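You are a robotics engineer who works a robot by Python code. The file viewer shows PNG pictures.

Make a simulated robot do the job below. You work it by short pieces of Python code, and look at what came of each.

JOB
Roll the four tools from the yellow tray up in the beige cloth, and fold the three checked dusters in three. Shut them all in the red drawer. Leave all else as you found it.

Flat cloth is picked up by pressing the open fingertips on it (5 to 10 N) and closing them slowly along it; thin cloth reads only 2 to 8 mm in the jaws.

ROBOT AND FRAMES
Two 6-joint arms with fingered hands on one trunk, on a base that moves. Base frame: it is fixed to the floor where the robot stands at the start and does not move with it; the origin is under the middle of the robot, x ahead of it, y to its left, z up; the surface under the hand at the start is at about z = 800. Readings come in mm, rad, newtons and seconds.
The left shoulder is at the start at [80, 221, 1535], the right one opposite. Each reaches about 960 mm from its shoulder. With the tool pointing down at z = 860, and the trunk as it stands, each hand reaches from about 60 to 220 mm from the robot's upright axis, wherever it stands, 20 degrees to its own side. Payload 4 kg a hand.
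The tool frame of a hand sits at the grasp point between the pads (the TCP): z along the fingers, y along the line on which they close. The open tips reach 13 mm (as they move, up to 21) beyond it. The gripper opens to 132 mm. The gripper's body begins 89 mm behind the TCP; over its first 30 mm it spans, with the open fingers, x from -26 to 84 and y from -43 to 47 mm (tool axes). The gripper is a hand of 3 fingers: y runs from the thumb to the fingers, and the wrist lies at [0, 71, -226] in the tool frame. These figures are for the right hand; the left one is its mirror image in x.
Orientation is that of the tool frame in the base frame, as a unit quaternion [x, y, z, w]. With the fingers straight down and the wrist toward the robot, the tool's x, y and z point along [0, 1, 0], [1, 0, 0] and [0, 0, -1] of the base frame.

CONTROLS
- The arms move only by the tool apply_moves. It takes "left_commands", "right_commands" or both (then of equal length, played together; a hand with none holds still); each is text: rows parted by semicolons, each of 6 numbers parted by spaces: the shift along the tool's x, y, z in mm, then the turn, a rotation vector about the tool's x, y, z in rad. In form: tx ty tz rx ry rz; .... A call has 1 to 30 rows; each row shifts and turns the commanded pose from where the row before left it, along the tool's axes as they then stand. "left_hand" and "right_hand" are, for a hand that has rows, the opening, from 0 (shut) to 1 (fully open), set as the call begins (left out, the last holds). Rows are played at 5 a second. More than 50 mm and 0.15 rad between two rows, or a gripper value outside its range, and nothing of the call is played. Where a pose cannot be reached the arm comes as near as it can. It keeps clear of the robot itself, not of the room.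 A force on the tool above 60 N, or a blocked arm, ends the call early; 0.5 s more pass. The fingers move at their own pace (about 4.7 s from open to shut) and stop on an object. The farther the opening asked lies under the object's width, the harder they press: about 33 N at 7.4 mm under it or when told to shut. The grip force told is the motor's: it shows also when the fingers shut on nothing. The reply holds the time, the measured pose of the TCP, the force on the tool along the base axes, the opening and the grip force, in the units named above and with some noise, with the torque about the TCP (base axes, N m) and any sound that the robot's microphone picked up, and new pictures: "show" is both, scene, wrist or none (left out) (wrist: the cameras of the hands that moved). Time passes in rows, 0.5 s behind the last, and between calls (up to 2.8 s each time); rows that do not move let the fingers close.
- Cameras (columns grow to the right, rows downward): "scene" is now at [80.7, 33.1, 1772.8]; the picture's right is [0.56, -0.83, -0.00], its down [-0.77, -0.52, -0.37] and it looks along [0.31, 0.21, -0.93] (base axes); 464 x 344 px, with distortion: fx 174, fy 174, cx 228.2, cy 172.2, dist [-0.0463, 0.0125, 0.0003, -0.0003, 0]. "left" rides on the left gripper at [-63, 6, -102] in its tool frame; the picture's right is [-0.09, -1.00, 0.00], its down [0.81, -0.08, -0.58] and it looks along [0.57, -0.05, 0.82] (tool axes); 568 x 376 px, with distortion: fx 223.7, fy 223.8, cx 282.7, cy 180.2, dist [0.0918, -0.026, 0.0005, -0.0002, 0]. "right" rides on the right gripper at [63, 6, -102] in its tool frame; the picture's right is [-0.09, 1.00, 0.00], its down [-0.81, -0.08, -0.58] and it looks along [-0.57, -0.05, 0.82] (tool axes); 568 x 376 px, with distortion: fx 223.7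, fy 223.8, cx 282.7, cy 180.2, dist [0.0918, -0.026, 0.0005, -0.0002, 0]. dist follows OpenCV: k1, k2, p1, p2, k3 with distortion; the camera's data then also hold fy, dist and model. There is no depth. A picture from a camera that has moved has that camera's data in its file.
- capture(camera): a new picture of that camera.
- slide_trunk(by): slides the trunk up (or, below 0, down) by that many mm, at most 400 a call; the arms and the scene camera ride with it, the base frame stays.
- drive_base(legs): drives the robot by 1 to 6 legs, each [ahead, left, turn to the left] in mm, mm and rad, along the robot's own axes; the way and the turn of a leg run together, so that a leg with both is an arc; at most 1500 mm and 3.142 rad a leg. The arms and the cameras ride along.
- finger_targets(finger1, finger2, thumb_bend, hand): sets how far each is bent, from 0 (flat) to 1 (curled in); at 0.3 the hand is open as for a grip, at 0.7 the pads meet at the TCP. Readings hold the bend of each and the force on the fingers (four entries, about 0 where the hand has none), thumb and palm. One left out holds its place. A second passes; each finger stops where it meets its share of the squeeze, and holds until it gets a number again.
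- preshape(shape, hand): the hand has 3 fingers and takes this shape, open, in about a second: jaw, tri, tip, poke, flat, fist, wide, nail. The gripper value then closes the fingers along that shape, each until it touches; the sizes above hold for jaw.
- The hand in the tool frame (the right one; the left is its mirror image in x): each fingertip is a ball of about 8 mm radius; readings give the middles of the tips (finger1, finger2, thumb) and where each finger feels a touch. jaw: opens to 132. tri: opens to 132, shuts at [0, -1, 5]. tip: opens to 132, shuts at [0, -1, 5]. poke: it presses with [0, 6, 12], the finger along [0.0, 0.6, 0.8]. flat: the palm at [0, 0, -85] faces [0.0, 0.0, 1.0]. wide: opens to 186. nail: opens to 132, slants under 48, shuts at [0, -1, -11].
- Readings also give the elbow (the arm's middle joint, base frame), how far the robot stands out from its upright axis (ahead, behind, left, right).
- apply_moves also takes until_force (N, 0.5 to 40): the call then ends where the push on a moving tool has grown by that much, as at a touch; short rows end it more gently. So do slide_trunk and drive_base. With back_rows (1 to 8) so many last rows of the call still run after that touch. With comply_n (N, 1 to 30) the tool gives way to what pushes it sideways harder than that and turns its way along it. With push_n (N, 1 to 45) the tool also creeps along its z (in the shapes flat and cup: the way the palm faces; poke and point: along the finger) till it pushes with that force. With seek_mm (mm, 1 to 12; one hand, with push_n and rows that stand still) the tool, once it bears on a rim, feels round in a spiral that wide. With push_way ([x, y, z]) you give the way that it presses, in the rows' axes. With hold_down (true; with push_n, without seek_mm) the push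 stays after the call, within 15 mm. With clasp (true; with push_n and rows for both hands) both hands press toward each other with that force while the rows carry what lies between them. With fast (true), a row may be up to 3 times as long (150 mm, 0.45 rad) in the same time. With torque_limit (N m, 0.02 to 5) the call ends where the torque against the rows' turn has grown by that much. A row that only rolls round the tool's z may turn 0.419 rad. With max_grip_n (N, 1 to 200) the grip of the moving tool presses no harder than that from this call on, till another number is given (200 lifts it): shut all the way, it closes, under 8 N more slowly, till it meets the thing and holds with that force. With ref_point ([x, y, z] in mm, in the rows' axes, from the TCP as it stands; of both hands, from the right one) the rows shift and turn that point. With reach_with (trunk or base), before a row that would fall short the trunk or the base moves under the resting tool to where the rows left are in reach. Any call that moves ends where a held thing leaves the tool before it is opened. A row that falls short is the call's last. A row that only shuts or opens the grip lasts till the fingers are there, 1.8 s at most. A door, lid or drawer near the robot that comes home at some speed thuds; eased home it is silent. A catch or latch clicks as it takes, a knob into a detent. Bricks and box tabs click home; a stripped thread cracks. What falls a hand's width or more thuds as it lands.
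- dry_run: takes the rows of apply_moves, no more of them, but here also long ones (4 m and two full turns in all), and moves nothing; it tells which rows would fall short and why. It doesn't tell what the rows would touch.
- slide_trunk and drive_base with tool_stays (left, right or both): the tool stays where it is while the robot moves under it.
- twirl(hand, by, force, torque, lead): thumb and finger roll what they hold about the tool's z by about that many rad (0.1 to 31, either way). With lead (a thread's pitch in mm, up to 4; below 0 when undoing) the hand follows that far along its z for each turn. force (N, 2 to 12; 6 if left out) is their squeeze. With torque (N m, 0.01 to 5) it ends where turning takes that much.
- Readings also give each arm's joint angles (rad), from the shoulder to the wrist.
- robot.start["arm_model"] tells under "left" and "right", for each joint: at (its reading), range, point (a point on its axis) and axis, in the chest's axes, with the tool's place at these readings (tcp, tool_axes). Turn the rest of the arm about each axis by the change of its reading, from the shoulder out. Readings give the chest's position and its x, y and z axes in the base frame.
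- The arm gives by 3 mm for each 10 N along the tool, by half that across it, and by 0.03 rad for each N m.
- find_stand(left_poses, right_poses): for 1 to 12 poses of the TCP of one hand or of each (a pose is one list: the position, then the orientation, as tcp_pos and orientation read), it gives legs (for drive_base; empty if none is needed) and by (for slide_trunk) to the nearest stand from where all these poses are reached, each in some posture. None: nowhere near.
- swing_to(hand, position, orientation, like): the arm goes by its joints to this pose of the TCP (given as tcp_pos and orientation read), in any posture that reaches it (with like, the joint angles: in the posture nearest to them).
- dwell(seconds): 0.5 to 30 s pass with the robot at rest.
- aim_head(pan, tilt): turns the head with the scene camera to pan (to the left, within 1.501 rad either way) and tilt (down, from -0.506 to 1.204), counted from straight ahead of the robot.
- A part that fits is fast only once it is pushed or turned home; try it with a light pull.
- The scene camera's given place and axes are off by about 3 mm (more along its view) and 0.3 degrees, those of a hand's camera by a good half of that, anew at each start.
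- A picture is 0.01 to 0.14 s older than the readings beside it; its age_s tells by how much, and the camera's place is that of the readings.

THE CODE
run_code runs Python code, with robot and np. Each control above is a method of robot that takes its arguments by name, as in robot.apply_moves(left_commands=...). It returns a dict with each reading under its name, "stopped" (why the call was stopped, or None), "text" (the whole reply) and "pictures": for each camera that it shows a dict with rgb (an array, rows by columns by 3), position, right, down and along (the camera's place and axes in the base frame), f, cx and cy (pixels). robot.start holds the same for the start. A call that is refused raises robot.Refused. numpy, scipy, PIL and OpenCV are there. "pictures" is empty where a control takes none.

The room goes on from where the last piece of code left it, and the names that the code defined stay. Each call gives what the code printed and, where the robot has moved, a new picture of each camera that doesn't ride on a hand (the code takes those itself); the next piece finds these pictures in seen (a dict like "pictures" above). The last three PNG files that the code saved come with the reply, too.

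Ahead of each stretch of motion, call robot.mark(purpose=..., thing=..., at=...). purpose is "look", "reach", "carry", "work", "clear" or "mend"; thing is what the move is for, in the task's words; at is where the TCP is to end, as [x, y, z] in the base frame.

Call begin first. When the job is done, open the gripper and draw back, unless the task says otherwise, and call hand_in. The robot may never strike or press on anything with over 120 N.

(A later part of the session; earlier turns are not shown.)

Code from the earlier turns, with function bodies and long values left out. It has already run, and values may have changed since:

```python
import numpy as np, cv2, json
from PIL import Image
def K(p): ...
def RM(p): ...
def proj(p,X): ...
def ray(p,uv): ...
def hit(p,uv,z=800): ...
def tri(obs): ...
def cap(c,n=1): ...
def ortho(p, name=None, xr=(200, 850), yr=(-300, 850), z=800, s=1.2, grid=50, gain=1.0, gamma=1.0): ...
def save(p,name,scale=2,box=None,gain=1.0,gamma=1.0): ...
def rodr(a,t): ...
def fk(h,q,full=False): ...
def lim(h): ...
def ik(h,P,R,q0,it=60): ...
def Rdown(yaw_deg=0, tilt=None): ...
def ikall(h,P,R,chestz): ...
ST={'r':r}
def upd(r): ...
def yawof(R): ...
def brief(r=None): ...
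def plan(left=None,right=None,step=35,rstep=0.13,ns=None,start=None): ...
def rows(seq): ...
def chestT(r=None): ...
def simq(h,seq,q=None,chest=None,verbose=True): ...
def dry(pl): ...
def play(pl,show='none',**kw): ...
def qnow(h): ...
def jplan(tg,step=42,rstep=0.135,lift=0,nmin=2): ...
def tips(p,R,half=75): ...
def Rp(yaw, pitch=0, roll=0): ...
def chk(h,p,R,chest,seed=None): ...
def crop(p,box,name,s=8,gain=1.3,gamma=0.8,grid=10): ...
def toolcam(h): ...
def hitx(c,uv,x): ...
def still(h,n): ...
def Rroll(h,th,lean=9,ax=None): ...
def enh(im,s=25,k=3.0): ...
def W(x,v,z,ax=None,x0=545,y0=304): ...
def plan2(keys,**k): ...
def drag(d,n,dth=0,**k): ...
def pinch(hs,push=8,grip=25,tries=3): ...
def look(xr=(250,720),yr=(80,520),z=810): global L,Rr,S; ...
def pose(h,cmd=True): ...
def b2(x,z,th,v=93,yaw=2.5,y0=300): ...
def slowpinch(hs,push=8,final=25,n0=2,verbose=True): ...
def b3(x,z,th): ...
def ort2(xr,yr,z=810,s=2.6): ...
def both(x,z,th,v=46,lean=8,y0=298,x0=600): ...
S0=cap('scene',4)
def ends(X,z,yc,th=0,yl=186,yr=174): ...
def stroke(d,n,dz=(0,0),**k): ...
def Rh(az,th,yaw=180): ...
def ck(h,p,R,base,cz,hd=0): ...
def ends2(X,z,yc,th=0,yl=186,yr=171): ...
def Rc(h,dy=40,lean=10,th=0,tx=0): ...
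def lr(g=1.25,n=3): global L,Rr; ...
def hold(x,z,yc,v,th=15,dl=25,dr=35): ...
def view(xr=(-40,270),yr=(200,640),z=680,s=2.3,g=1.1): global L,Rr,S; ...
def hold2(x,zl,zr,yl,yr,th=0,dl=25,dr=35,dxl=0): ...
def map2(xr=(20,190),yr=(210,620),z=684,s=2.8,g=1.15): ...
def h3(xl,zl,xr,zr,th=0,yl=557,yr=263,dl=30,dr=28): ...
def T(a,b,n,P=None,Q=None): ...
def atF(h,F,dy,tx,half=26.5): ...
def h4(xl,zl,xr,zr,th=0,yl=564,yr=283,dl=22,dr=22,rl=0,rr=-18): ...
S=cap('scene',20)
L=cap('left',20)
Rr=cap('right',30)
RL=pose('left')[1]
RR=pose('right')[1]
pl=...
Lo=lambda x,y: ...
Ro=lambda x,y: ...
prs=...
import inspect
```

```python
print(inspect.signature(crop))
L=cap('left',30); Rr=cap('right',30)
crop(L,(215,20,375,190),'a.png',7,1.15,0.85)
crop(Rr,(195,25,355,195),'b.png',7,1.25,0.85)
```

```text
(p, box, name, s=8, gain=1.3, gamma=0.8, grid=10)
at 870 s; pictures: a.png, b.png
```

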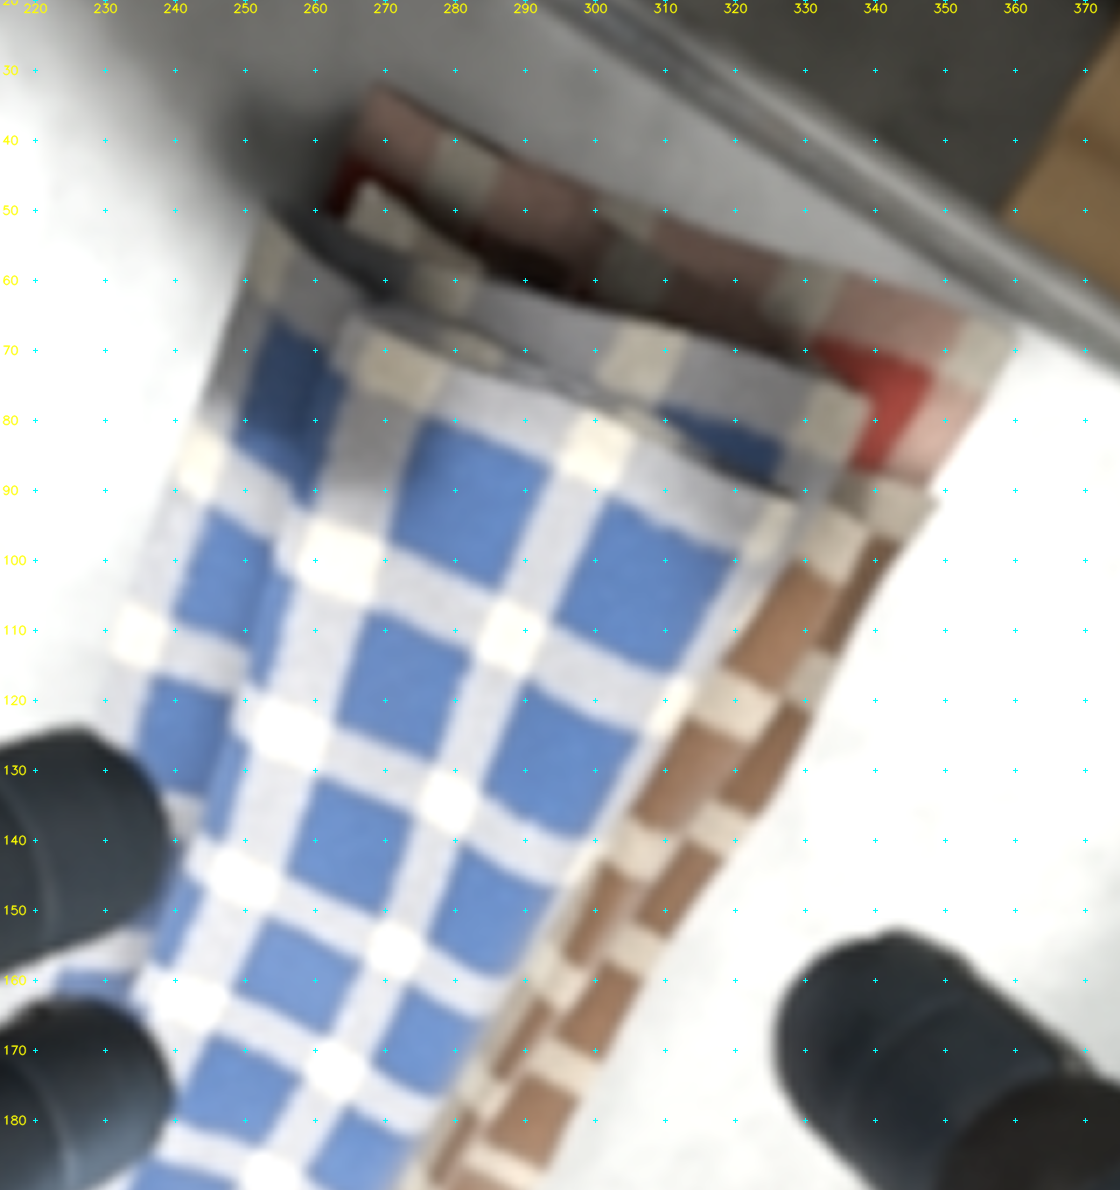

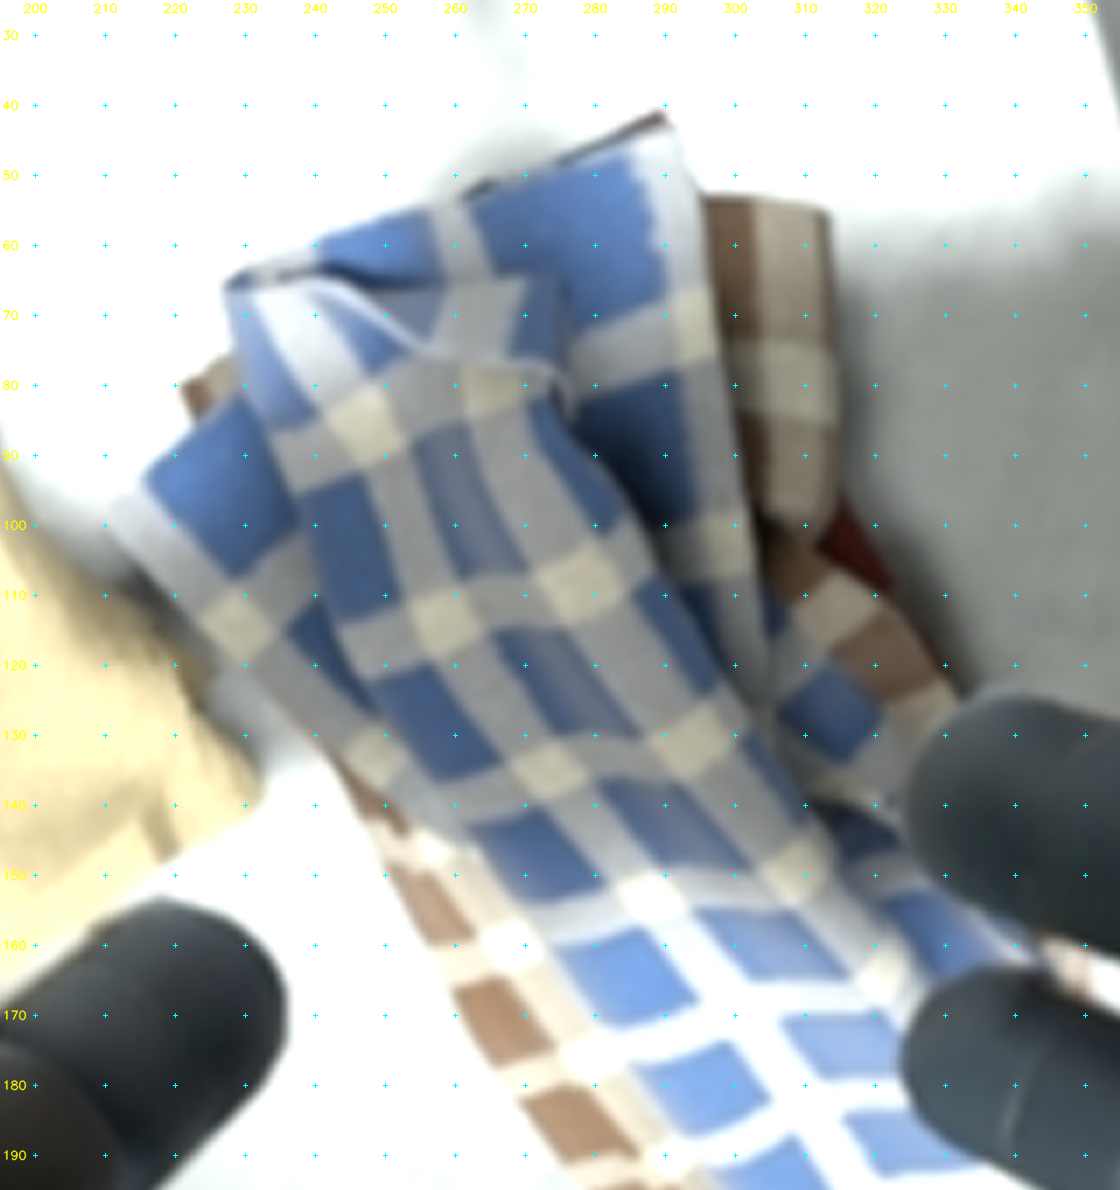

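```python
FL=np.array([104,495,708.5]); FR=np.array([112,312,713.])
def kk(FL,FR,tx=18,half=30): return atF('left',FL,15,tx,half),atF('right',FR,20,tx,half)
a1,b1=kk(FL+[0,0,32],FR+[0,0,32]); a2,b2=kk(FL,FR); a3,b3=kk(FL+[32,0,0],FR+[30,0,-2])
pl=plan(left=[a1,a2,a3],right=[b1,b2,b3],step=[30,12,8])
dry(pl)
print(a2[0],b2[0]); print([k for k in ST['r'] if 'left' in k]); print(ST['r']['left_finger tips'] if 'left_finger tips' in ST['r'] else '')
print(ST['r']['text'])
```

```text
every row is in reach
left fingertips at the last pose, as now bent (base frame): [[131.0, 507.0, 708.0], [136.0, 483.0, 708.0], [192.0, 511.0, 728.0]]
right fingertips at the last pose, as now bent (base frame): [[137.0, 302.0, 711.0], [145.0, 325.0, 711.0], [198.0, 292.0, 733.0]]
[130.06706406 501.98464876 722.52579241] [137.35911876 302.7700356  727.02579241]
['left_tcp_pos', 'left_orientation', 'left_ft_force', 'left_wrist_torque', 'left_opening', 'left_grasp_force', 'left_shape', 'left_bend', 'left_finger forces', 'left_fingertips', 'left_joint angles', 'left_elbow', "left joints allow a turn about the tool's z of", 'trunk travel left (down, up)']

clock: 870.2
left_tcp_pos: [85.7, 545.1, 849.5]
left_orientation: [0.83, -0.558, 0.001, 0.0]
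left_ft_force: [-0.6, 0.5, -0.3]
left_wrist_torque: [-0.07, -0.1, -0.04]
left_opening: 47.8
left_grasp_force: 0.0
left_shape: jaw
left_bend: [0.56, 0.56, 0.55]
left_finger forces: [0.1, 0.0, 0.0, 0.0, 0.1, 0.0]
left_fingertips: [[-12.3, 30.7, 4.6], [12.1, 32.2, 5.2], [0.1, -33.0, 3.6]]
left_joint angles: [-0.787, -0.066, 0.0, 1.955, -0.635, -1.573, -2.07]
left_elbow: [-219.0, 758.0, 1005.0]
right_tcp_pos: [83.6, 269.1, 849.6]
right_orientation: [-0.538, 0.843, 0.0, -0.002]
right_ft_force: [-0.5, 0.0, 0.7]
right_wrist_torque: [-0.03, -0.05, -0.01]
right_opening: 48.1
right_grasp_force: 0.2
right_shape: jaw
right_bend: [0.56, 0.56, 0.55]
right_finger forces: [0.0, 0.0, 0.0, 0.0, 0.1, 0.0]
right_fingertips: [[12.4, 31.6, 5.0], [-12.0, 32.0, 4.7], [0.4, -32.8, 3.4]]
right_joint angles: [0.101, -0.342, 0.0, 2.199, -0.23, -1.197, -2.8]
right_elbow: [-318.0, 335.0, 1016.0]
left joints allow a turn about the tool's z of: [0.873, -0.698]
right joints allow a turn about the tool's z of: [1.396, 0.0]
trunk travel left (down, up): [-634.0, 206.0]
robot x, y, heading: [-307.8, 543.9, 0.004]
stands out: [460.0, 290.0, 320.0, 360.0]
chest position: [-306.7, 545.7, 1381.4]
chest axes: [[1.0, -0.0018, -0.0011], [0.0018, 1.0, 0.0005], [0.0011, -0.0005, 1.0]]
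head pan, tilt: [0.0, 1.0]
stops so far: 1
at 870 s; pictures: scene
```

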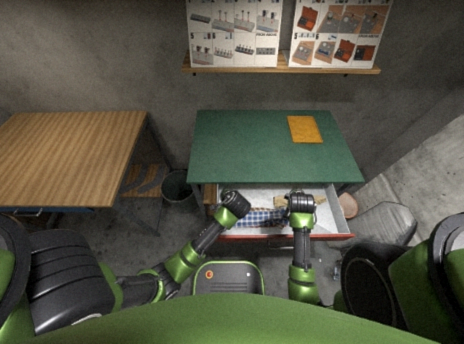

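```python
robot.mark(purpose='mend',thing='blue checked duster (tucked-under hem)',at=[float(v) for v in a2[0]])
r=play(plan(left=[a1,a2],right=[b1,b2],step=[30,9]))
brief()
def tips():
    r=ST['r']
    for h in ('left','right'):
        p,R=pose(h,False); print(h,np.round([p+R@np.array(t) for t in r[h+'_fingertips']],1).tolist())
tips()
lr(1.2,6)
```

```text
t 872.3 stopped None base [-307.8, 543.9, 0.004] chest z 1381.4
  left [129.2, 502.5, 721.8] yaw -165.3 z [ 0.3   0.08 -0.95] F [-0.4, -0.2, 0.0] open 47.8 grip 0.1 ff [0.0, 0.1, 0.0, 0.0, 0.0, 0.0] q [-0.93  0.01  1.4  -1.03 -1.16 -1.64]
  right [137.9, 303.7, 727.5] yaw 159.7 z [ 0.29 -0.1  -0.95] F [0.0, 0.1, 1.0] open 48.1 grip 0.1 ff [0.0, 0.1, 0.1, 0.0, 0.0, 0.0] q [-0.11 -0.35  1.75 -0.76 -0.57 -2.21]
  >> left joints allow a turn about the tool's z of: [0.873, -0.524]
  >> right joints allow a turn about the tool's z of: [5.585, -0.175]
  >> stops so far: 1
left [[99.2, 507.4, 708.1], [104.2, 483.5, 706.9], [160.7, 510.7, 728.5]]
right [[106.9, 302.0, 712.8], [114.9, 325.0, 713.2], [168.0, 292.2, 734.5]]
at 872 s; pictures: scene, lr.png
```

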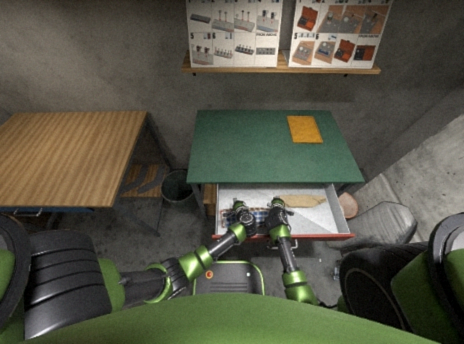

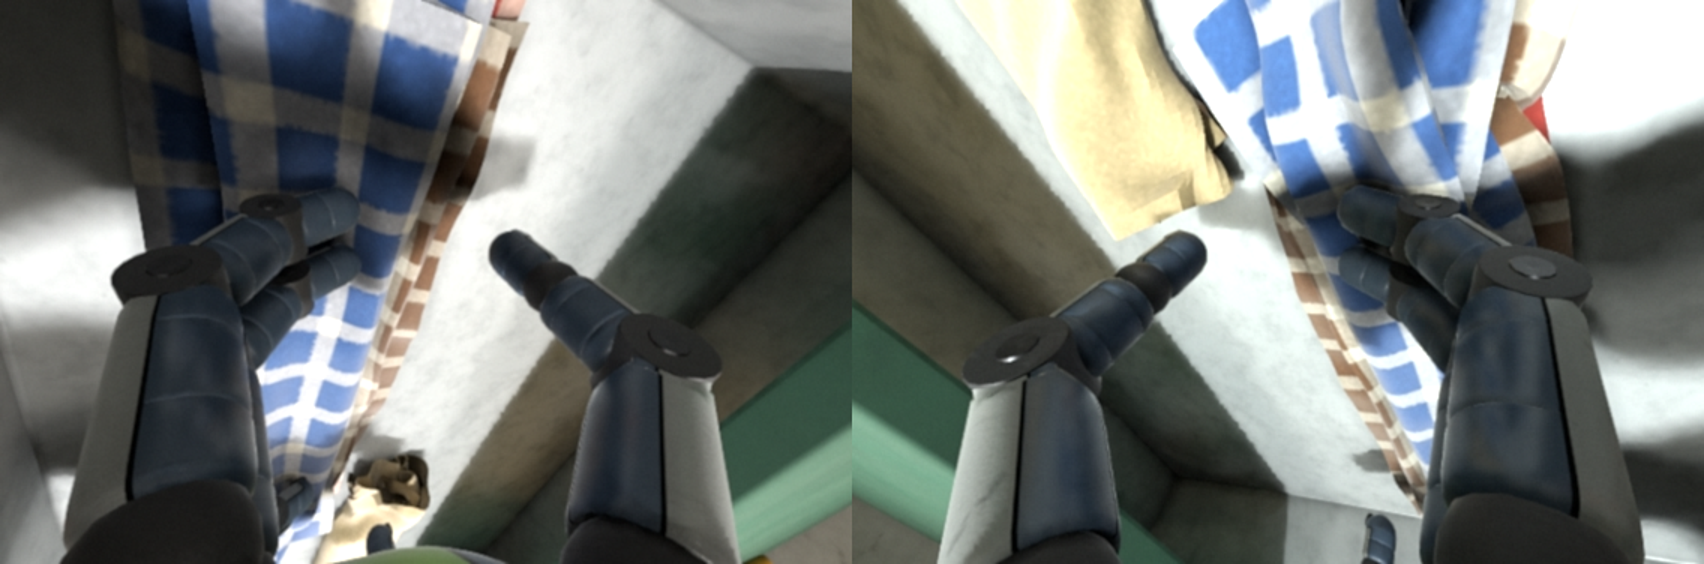

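```python
a3,b3=kk(FL+[6,0,-3],FR+[6,0,-4]); a4,b4=kk(FL+[32,0,-5],FR+[30,0,-7])
robot.mark(purpose='mend',thing='blue checked duster (roll the tucked hem out)',at=[float(v) for v in a4[0]])
r=play(plan(left=[a3,a4],right=[b3,b4],step=[5,6]))
brief(); tips()
lr(1.2,6)
```

```text
t 874.2 stopped None base [-307.8, 543.9, 0.004] chest z 1381.4
  left [162.2, 501.2, 718.2] yaw -165.3 z [ 0.3   0.08 -0.95] F [-0.6, -0.1, -0.7] open 47.8 grip 0.1 ff [0.0, 0.0, 0.0, 0.0, 0.0, 0.0] q [-0.86  0.07  1.32 -1.03 -1.1  -1.66]
  right [167.8, 302.0, 719.6] yaw 159.9 z [ 0.29 -0.11 -0.95] F [-1.2, 0.6, 0.5] open 48.1 grip 0.0 ff [0.1, 0.1, 0.1, 0.0, 0.0, 0.1] q [-0.09 -0.27  1.66 -0.76 -0.56 -2.22]
  >> left joints allow a turn about the tool's z of: [0.873, -0.524]
  >> right joints allow a turn about the tool's z of: [5.585, -0.175]
  >> stops so far: 1
left [[132.2, 506.1, 704.5], [137.2, 482.2, 703.3], [193.7, 509.4, 724.9]]
right [[136.8, 300.1, 705.1], [144.7, 323.2, 705.2], [197.9, 290.5, 726.5]]
at 874 s; pictures: scene, lr.png
```

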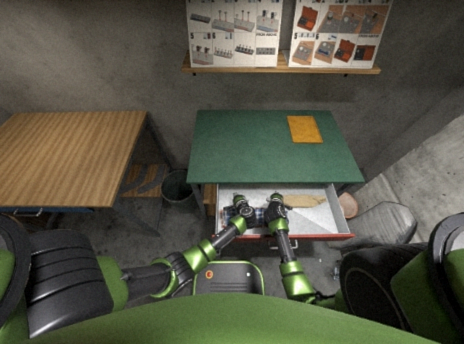

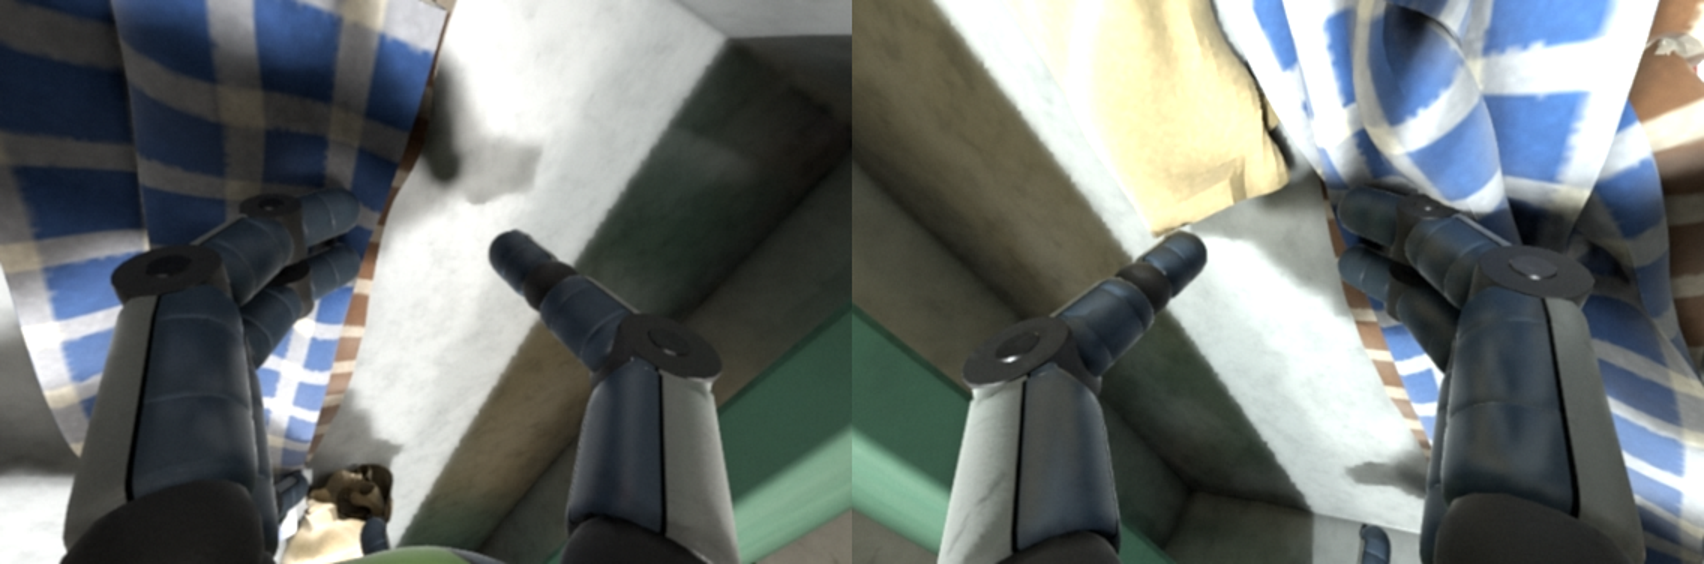

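```python
L=cap('left',20); Rr=cap('right',20)
crop(L,(0,0,320,330),'a.png',3,1.9,0.75,grid=20)
crop(Rr,(240,0,568,330),'b.png',3,1.3,0.8,grid=20)
map2(xr=(20,200),yr=(220,600),z=700,s=3,g=1.5)
```

```text
at 874 s; pictures: a.png, b.png, o.png
```

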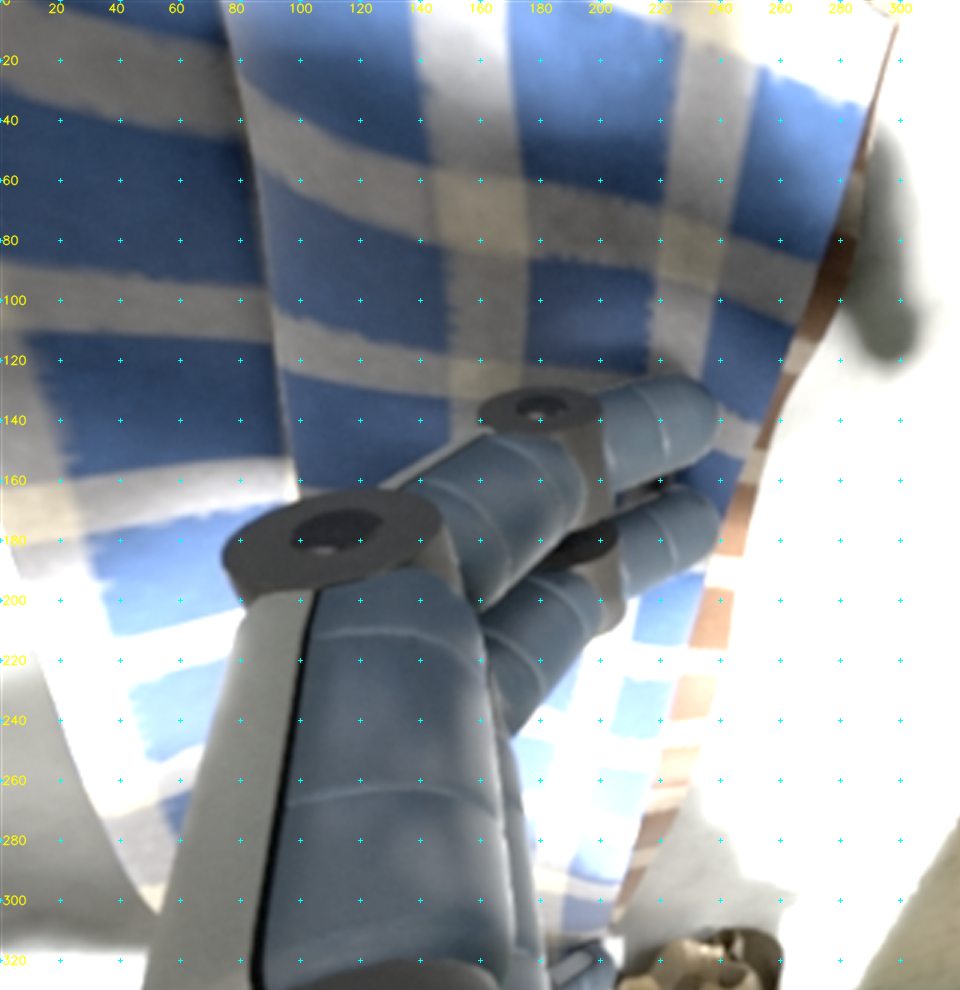

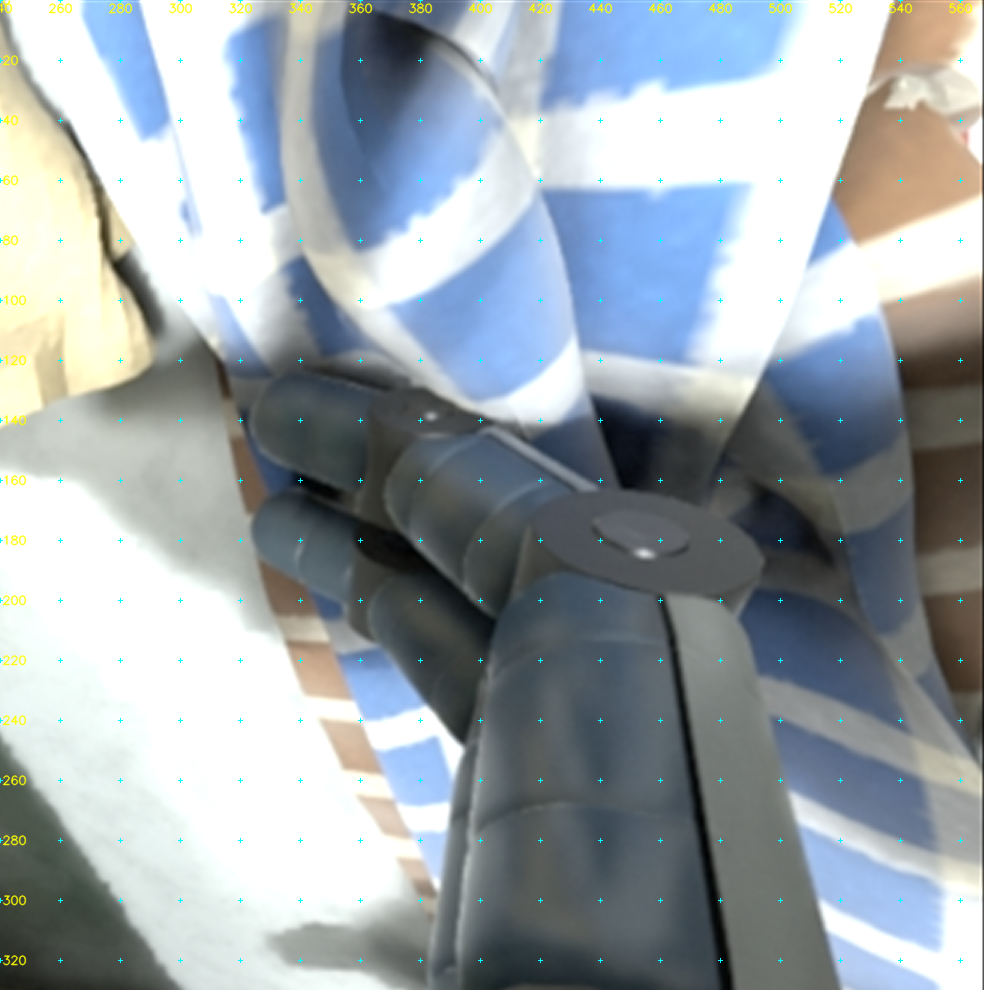

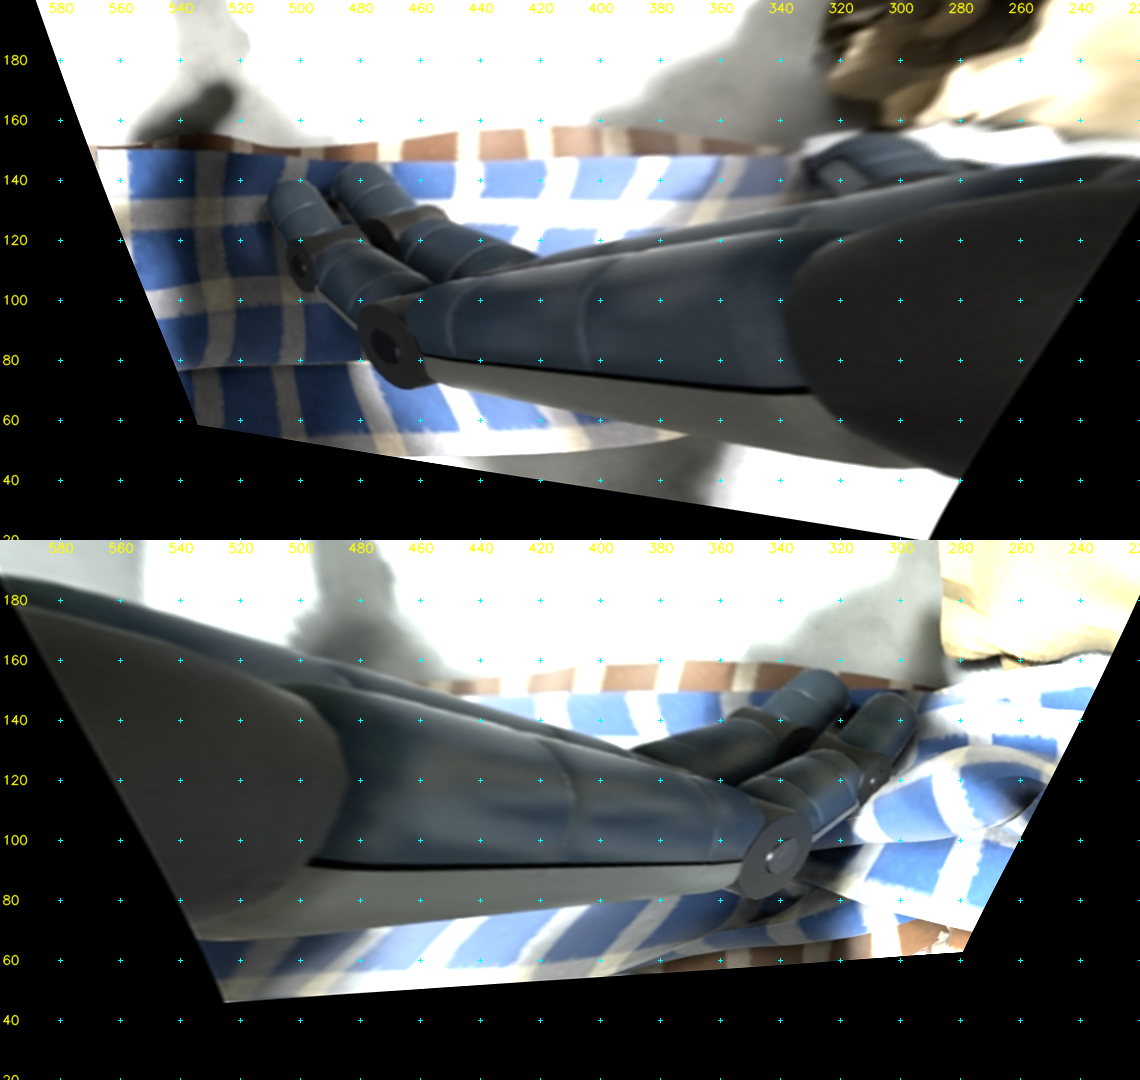

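```python
a5,b5=kk(np.array([134,495,728.]),np.array([140,312,736.])); a6,b6=kk(np.array([92,497,738.]),np.array([108,308,744.]))
pl=plan(left=[a5,a6],right=[b5,b6],step=[15,20]); dry(pl)
robot.mark(purpose='mend',thing='blue checked duster (hem row)',at=[float(v) for v in a6[0]])
r=play(pl); brief(); tips()
L=cap('left',20); Rr=cap('right',20)
crop(L,(60,0,380,330),'a.png',3,1.5,0.75,grid=20)
crop(Rr,(220,0,540,330),'b.png',3,1.2,0.8,grid=20)
map2(xr=(20,200),yr=(200,600),z=704,s=3,g=1.3)
```

```text
every row is in reach
left fingertips at the last pose, as now bent (base frame): [[88.0, 509.0, 737.0], [93.0, 486.0, 737.0], [149.0, 514.0, 758.0]]
right fingertips at the last pose, as now bent (base frame): [[101.0, 297.0, 744.0], [110.0, 320.0, 744.0], [163.0, 288.0, 765.0]]
t 875.8 stopped None base [-307.8, 543.9, 0.004] chest z 1381.4
  left [117.7, 504.5, 752.1] yaw -164.6 z [ 0.3   0.07 -0.95] F [0.0, -0.1, -0.4] open 47.8 grip 0.0 ff [0.0, 0.0, 0.0, 0.0, 0.0, 0.0] q [-0.95 -0.03  1.54 -1.   -1.23 -1.7 ]
  right [133.3, 298.9, 758.3] yaw 160.0 z [ 0.29 -0.11 -0.95] F [-1.1, 1.0, 0.3] open 48.1 grip 0.1 ff [0.1, 0.0, 0.0, 0.0, 0.0, 0.0] q [-0.09 -0.38  1.86 -0.68 -0.62 -2.32]
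  >> left joints allow a turn about the tool's z of: [0.873, -0.698]
  >> right joints allow a turn about the tool's z of: [2.269, -0.175]
  >> stops so far: 1
left [[87.7, 509.0, 738.1], [93.0, 485.1, 737.2], [149.0, 513.0, 759.0]]
right [[102.3, 297.0, 743.6], [110.2, 320.1, 743.8], [163.4, 287.5, 765.3]]
at 876 s; pictures: scene, a.png, b.png, o.png
```

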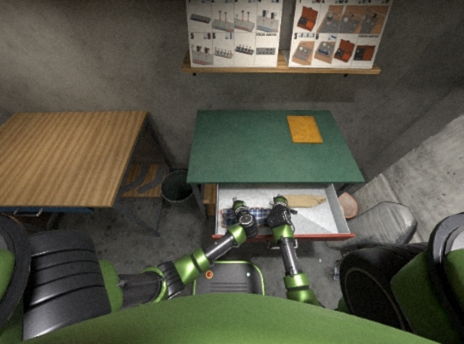

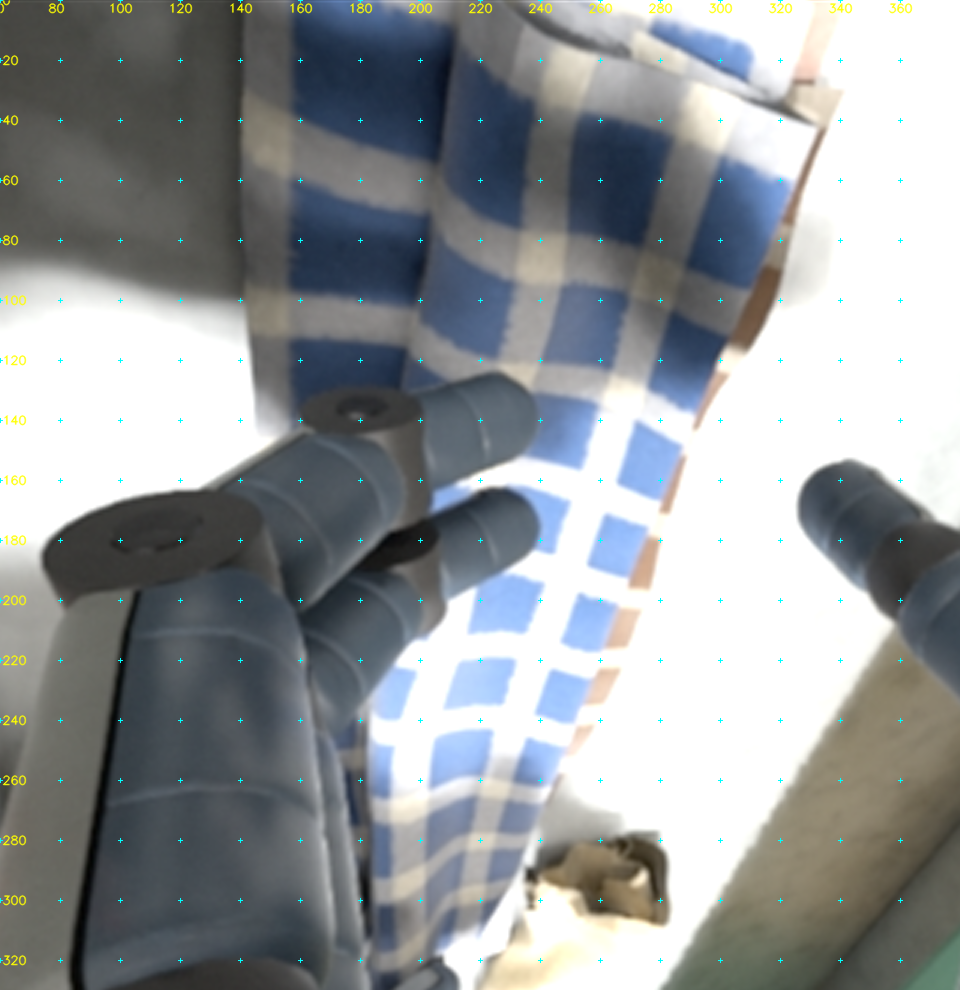

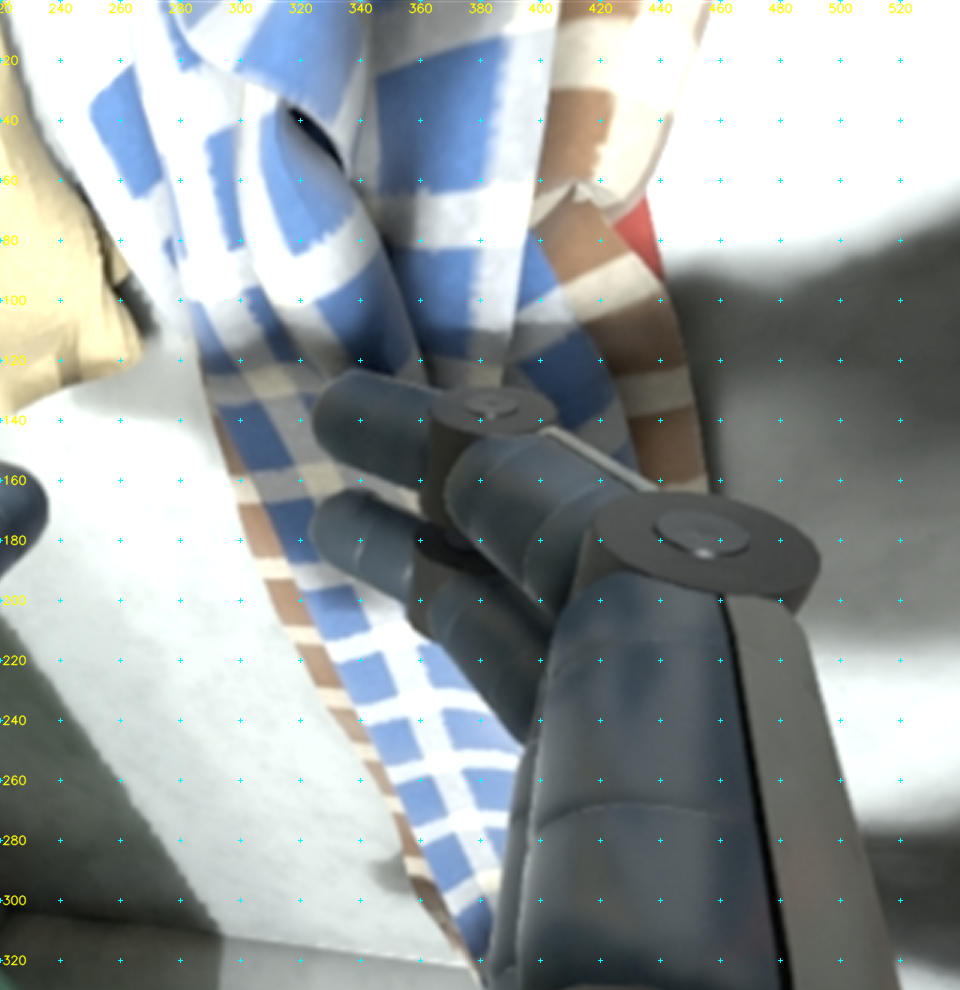

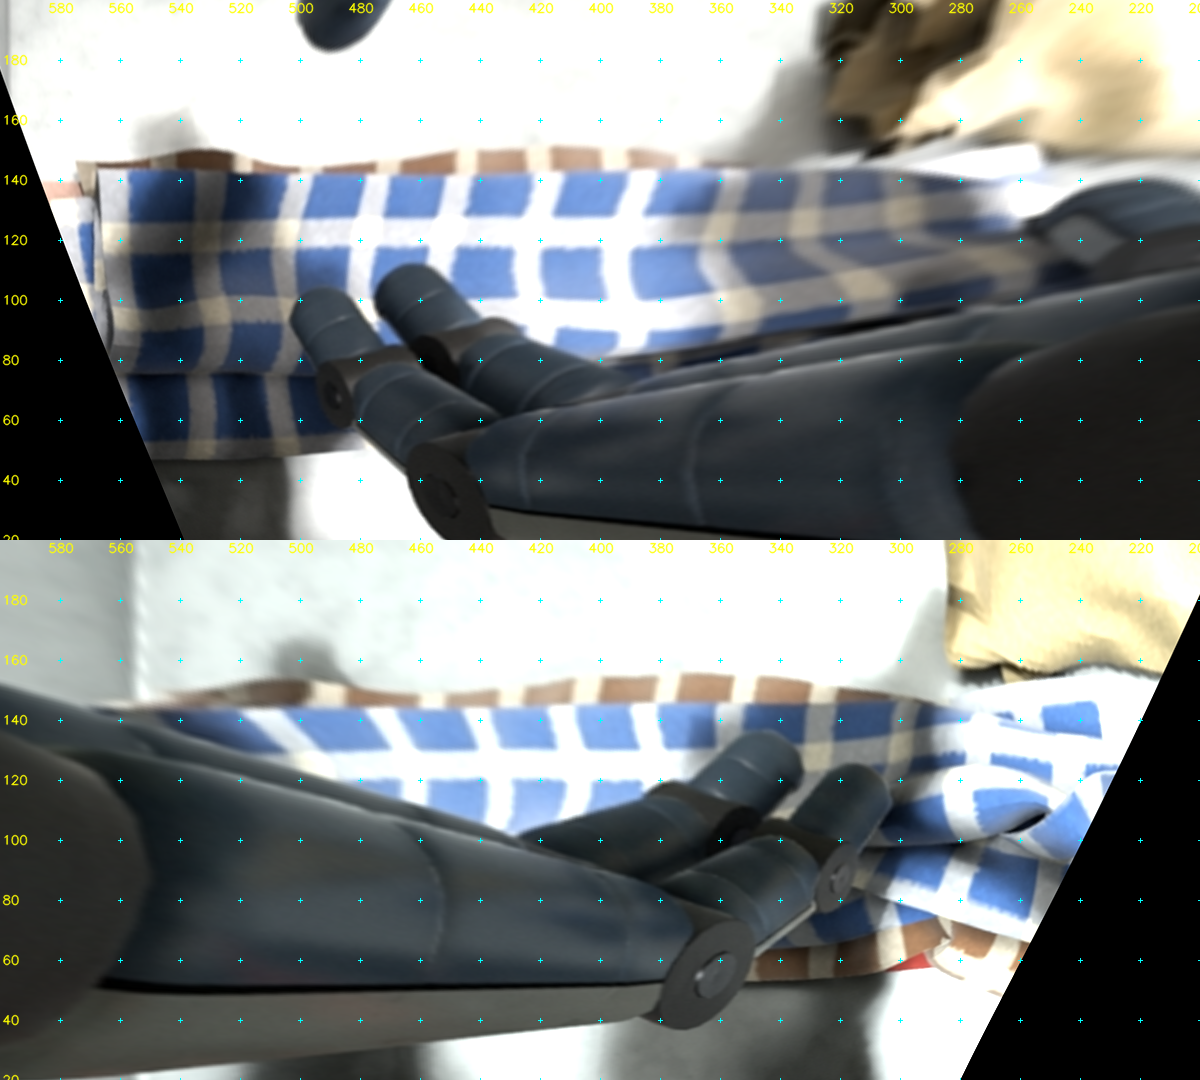

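```python
crop(L,(170,0,300,130),'a.png',8,1.7,0.7,grid=10)
crop(Rr,(270,0,400,130),'b.png',8,1.0,0.9,grid=10)
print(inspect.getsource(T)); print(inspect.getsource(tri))
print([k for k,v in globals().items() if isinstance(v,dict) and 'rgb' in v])
```

```text
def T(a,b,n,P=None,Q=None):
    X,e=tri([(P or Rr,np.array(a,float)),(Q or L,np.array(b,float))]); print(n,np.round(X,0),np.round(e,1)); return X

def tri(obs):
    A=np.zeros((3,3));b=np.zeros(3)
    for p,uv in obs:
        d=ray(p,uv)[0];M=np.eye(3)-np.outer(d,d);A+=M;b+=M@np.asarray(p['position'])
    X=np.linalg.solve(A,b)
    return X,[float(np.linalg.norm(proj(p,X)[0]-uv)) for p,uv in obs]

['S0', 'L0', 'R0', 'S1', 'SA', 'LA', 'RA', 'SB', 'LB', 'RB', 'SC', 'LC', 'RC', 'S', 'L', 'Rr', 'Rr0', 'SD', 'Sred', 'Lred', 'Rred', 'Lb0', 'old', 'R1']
at 876 s; pictures: a.png, b.png
```

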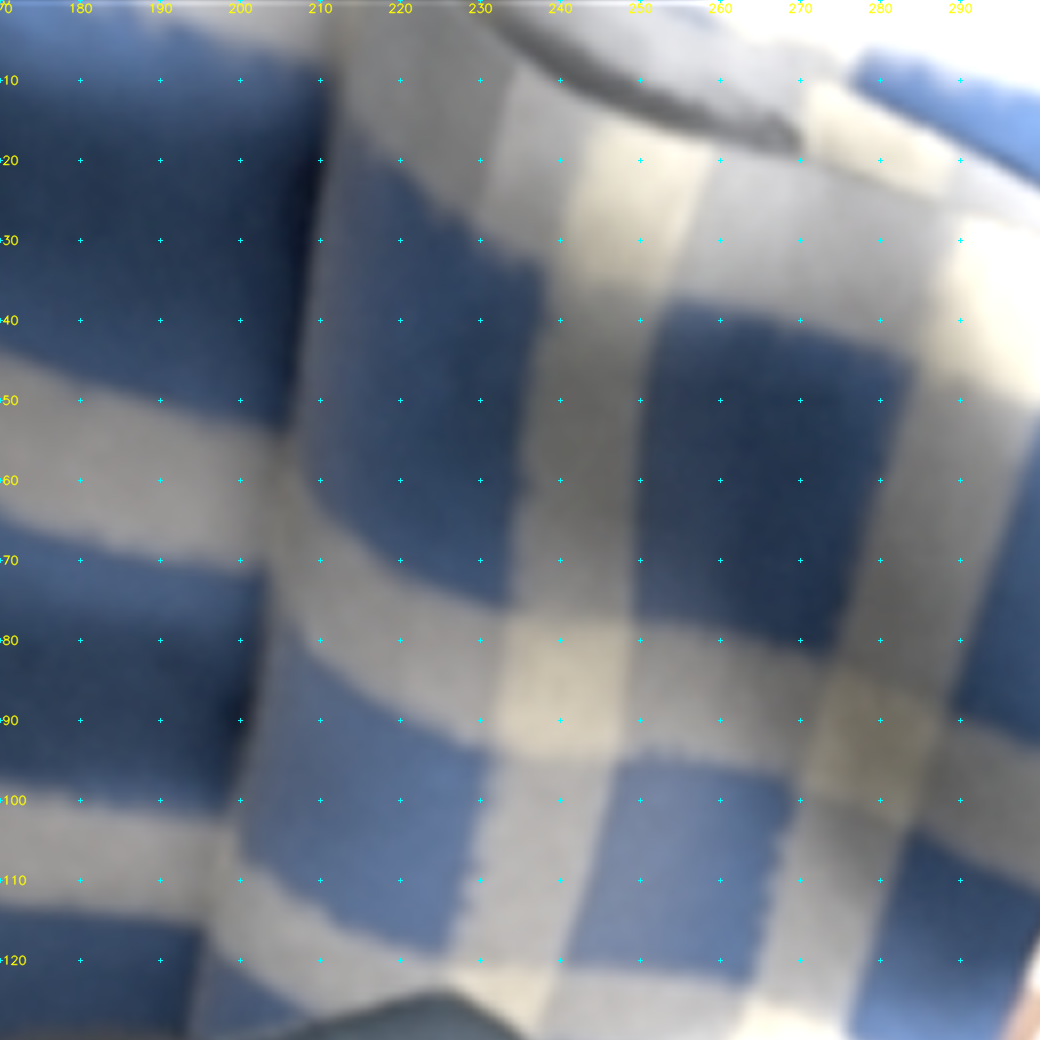

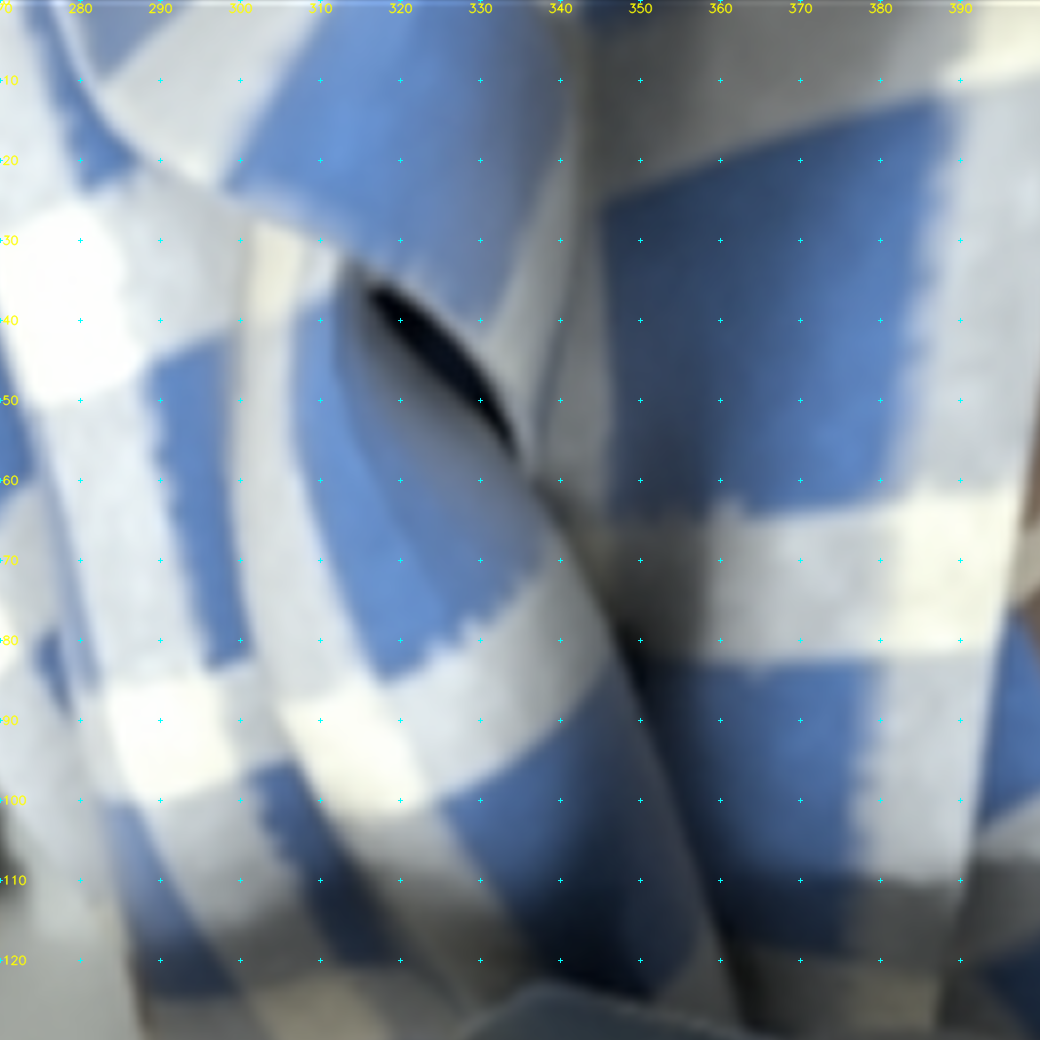

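```python
ims=[]
for k in ('Lb0','old','R1','L0','R0','Lred'):
    p=globals()[k]; im=np.clip(np.asarray(p['rgb']).astype(float)*1.2,0,255).astype(np.uint8); im=cv2.resize(im,(568,376)).copy()
    cv2.putText(im,k+' '+str(np.round(p['position'])),(5,20),cv2.FONT_HERSHEY_SIMPLEX,0.6,(255,255,0),1); ims.append(im)
Image.fromarray(np.vstack([np.hstack(ims[:3]),np.hstack(ims[3:])])).save('a.png')
ortho(S0,'b.png',xr=(250,880),yr=(-250,800),z=803,s=1.4,gain=1.3,gamma=0.8)
```

```text
at 876 s; pictures: a.png, b.png
```

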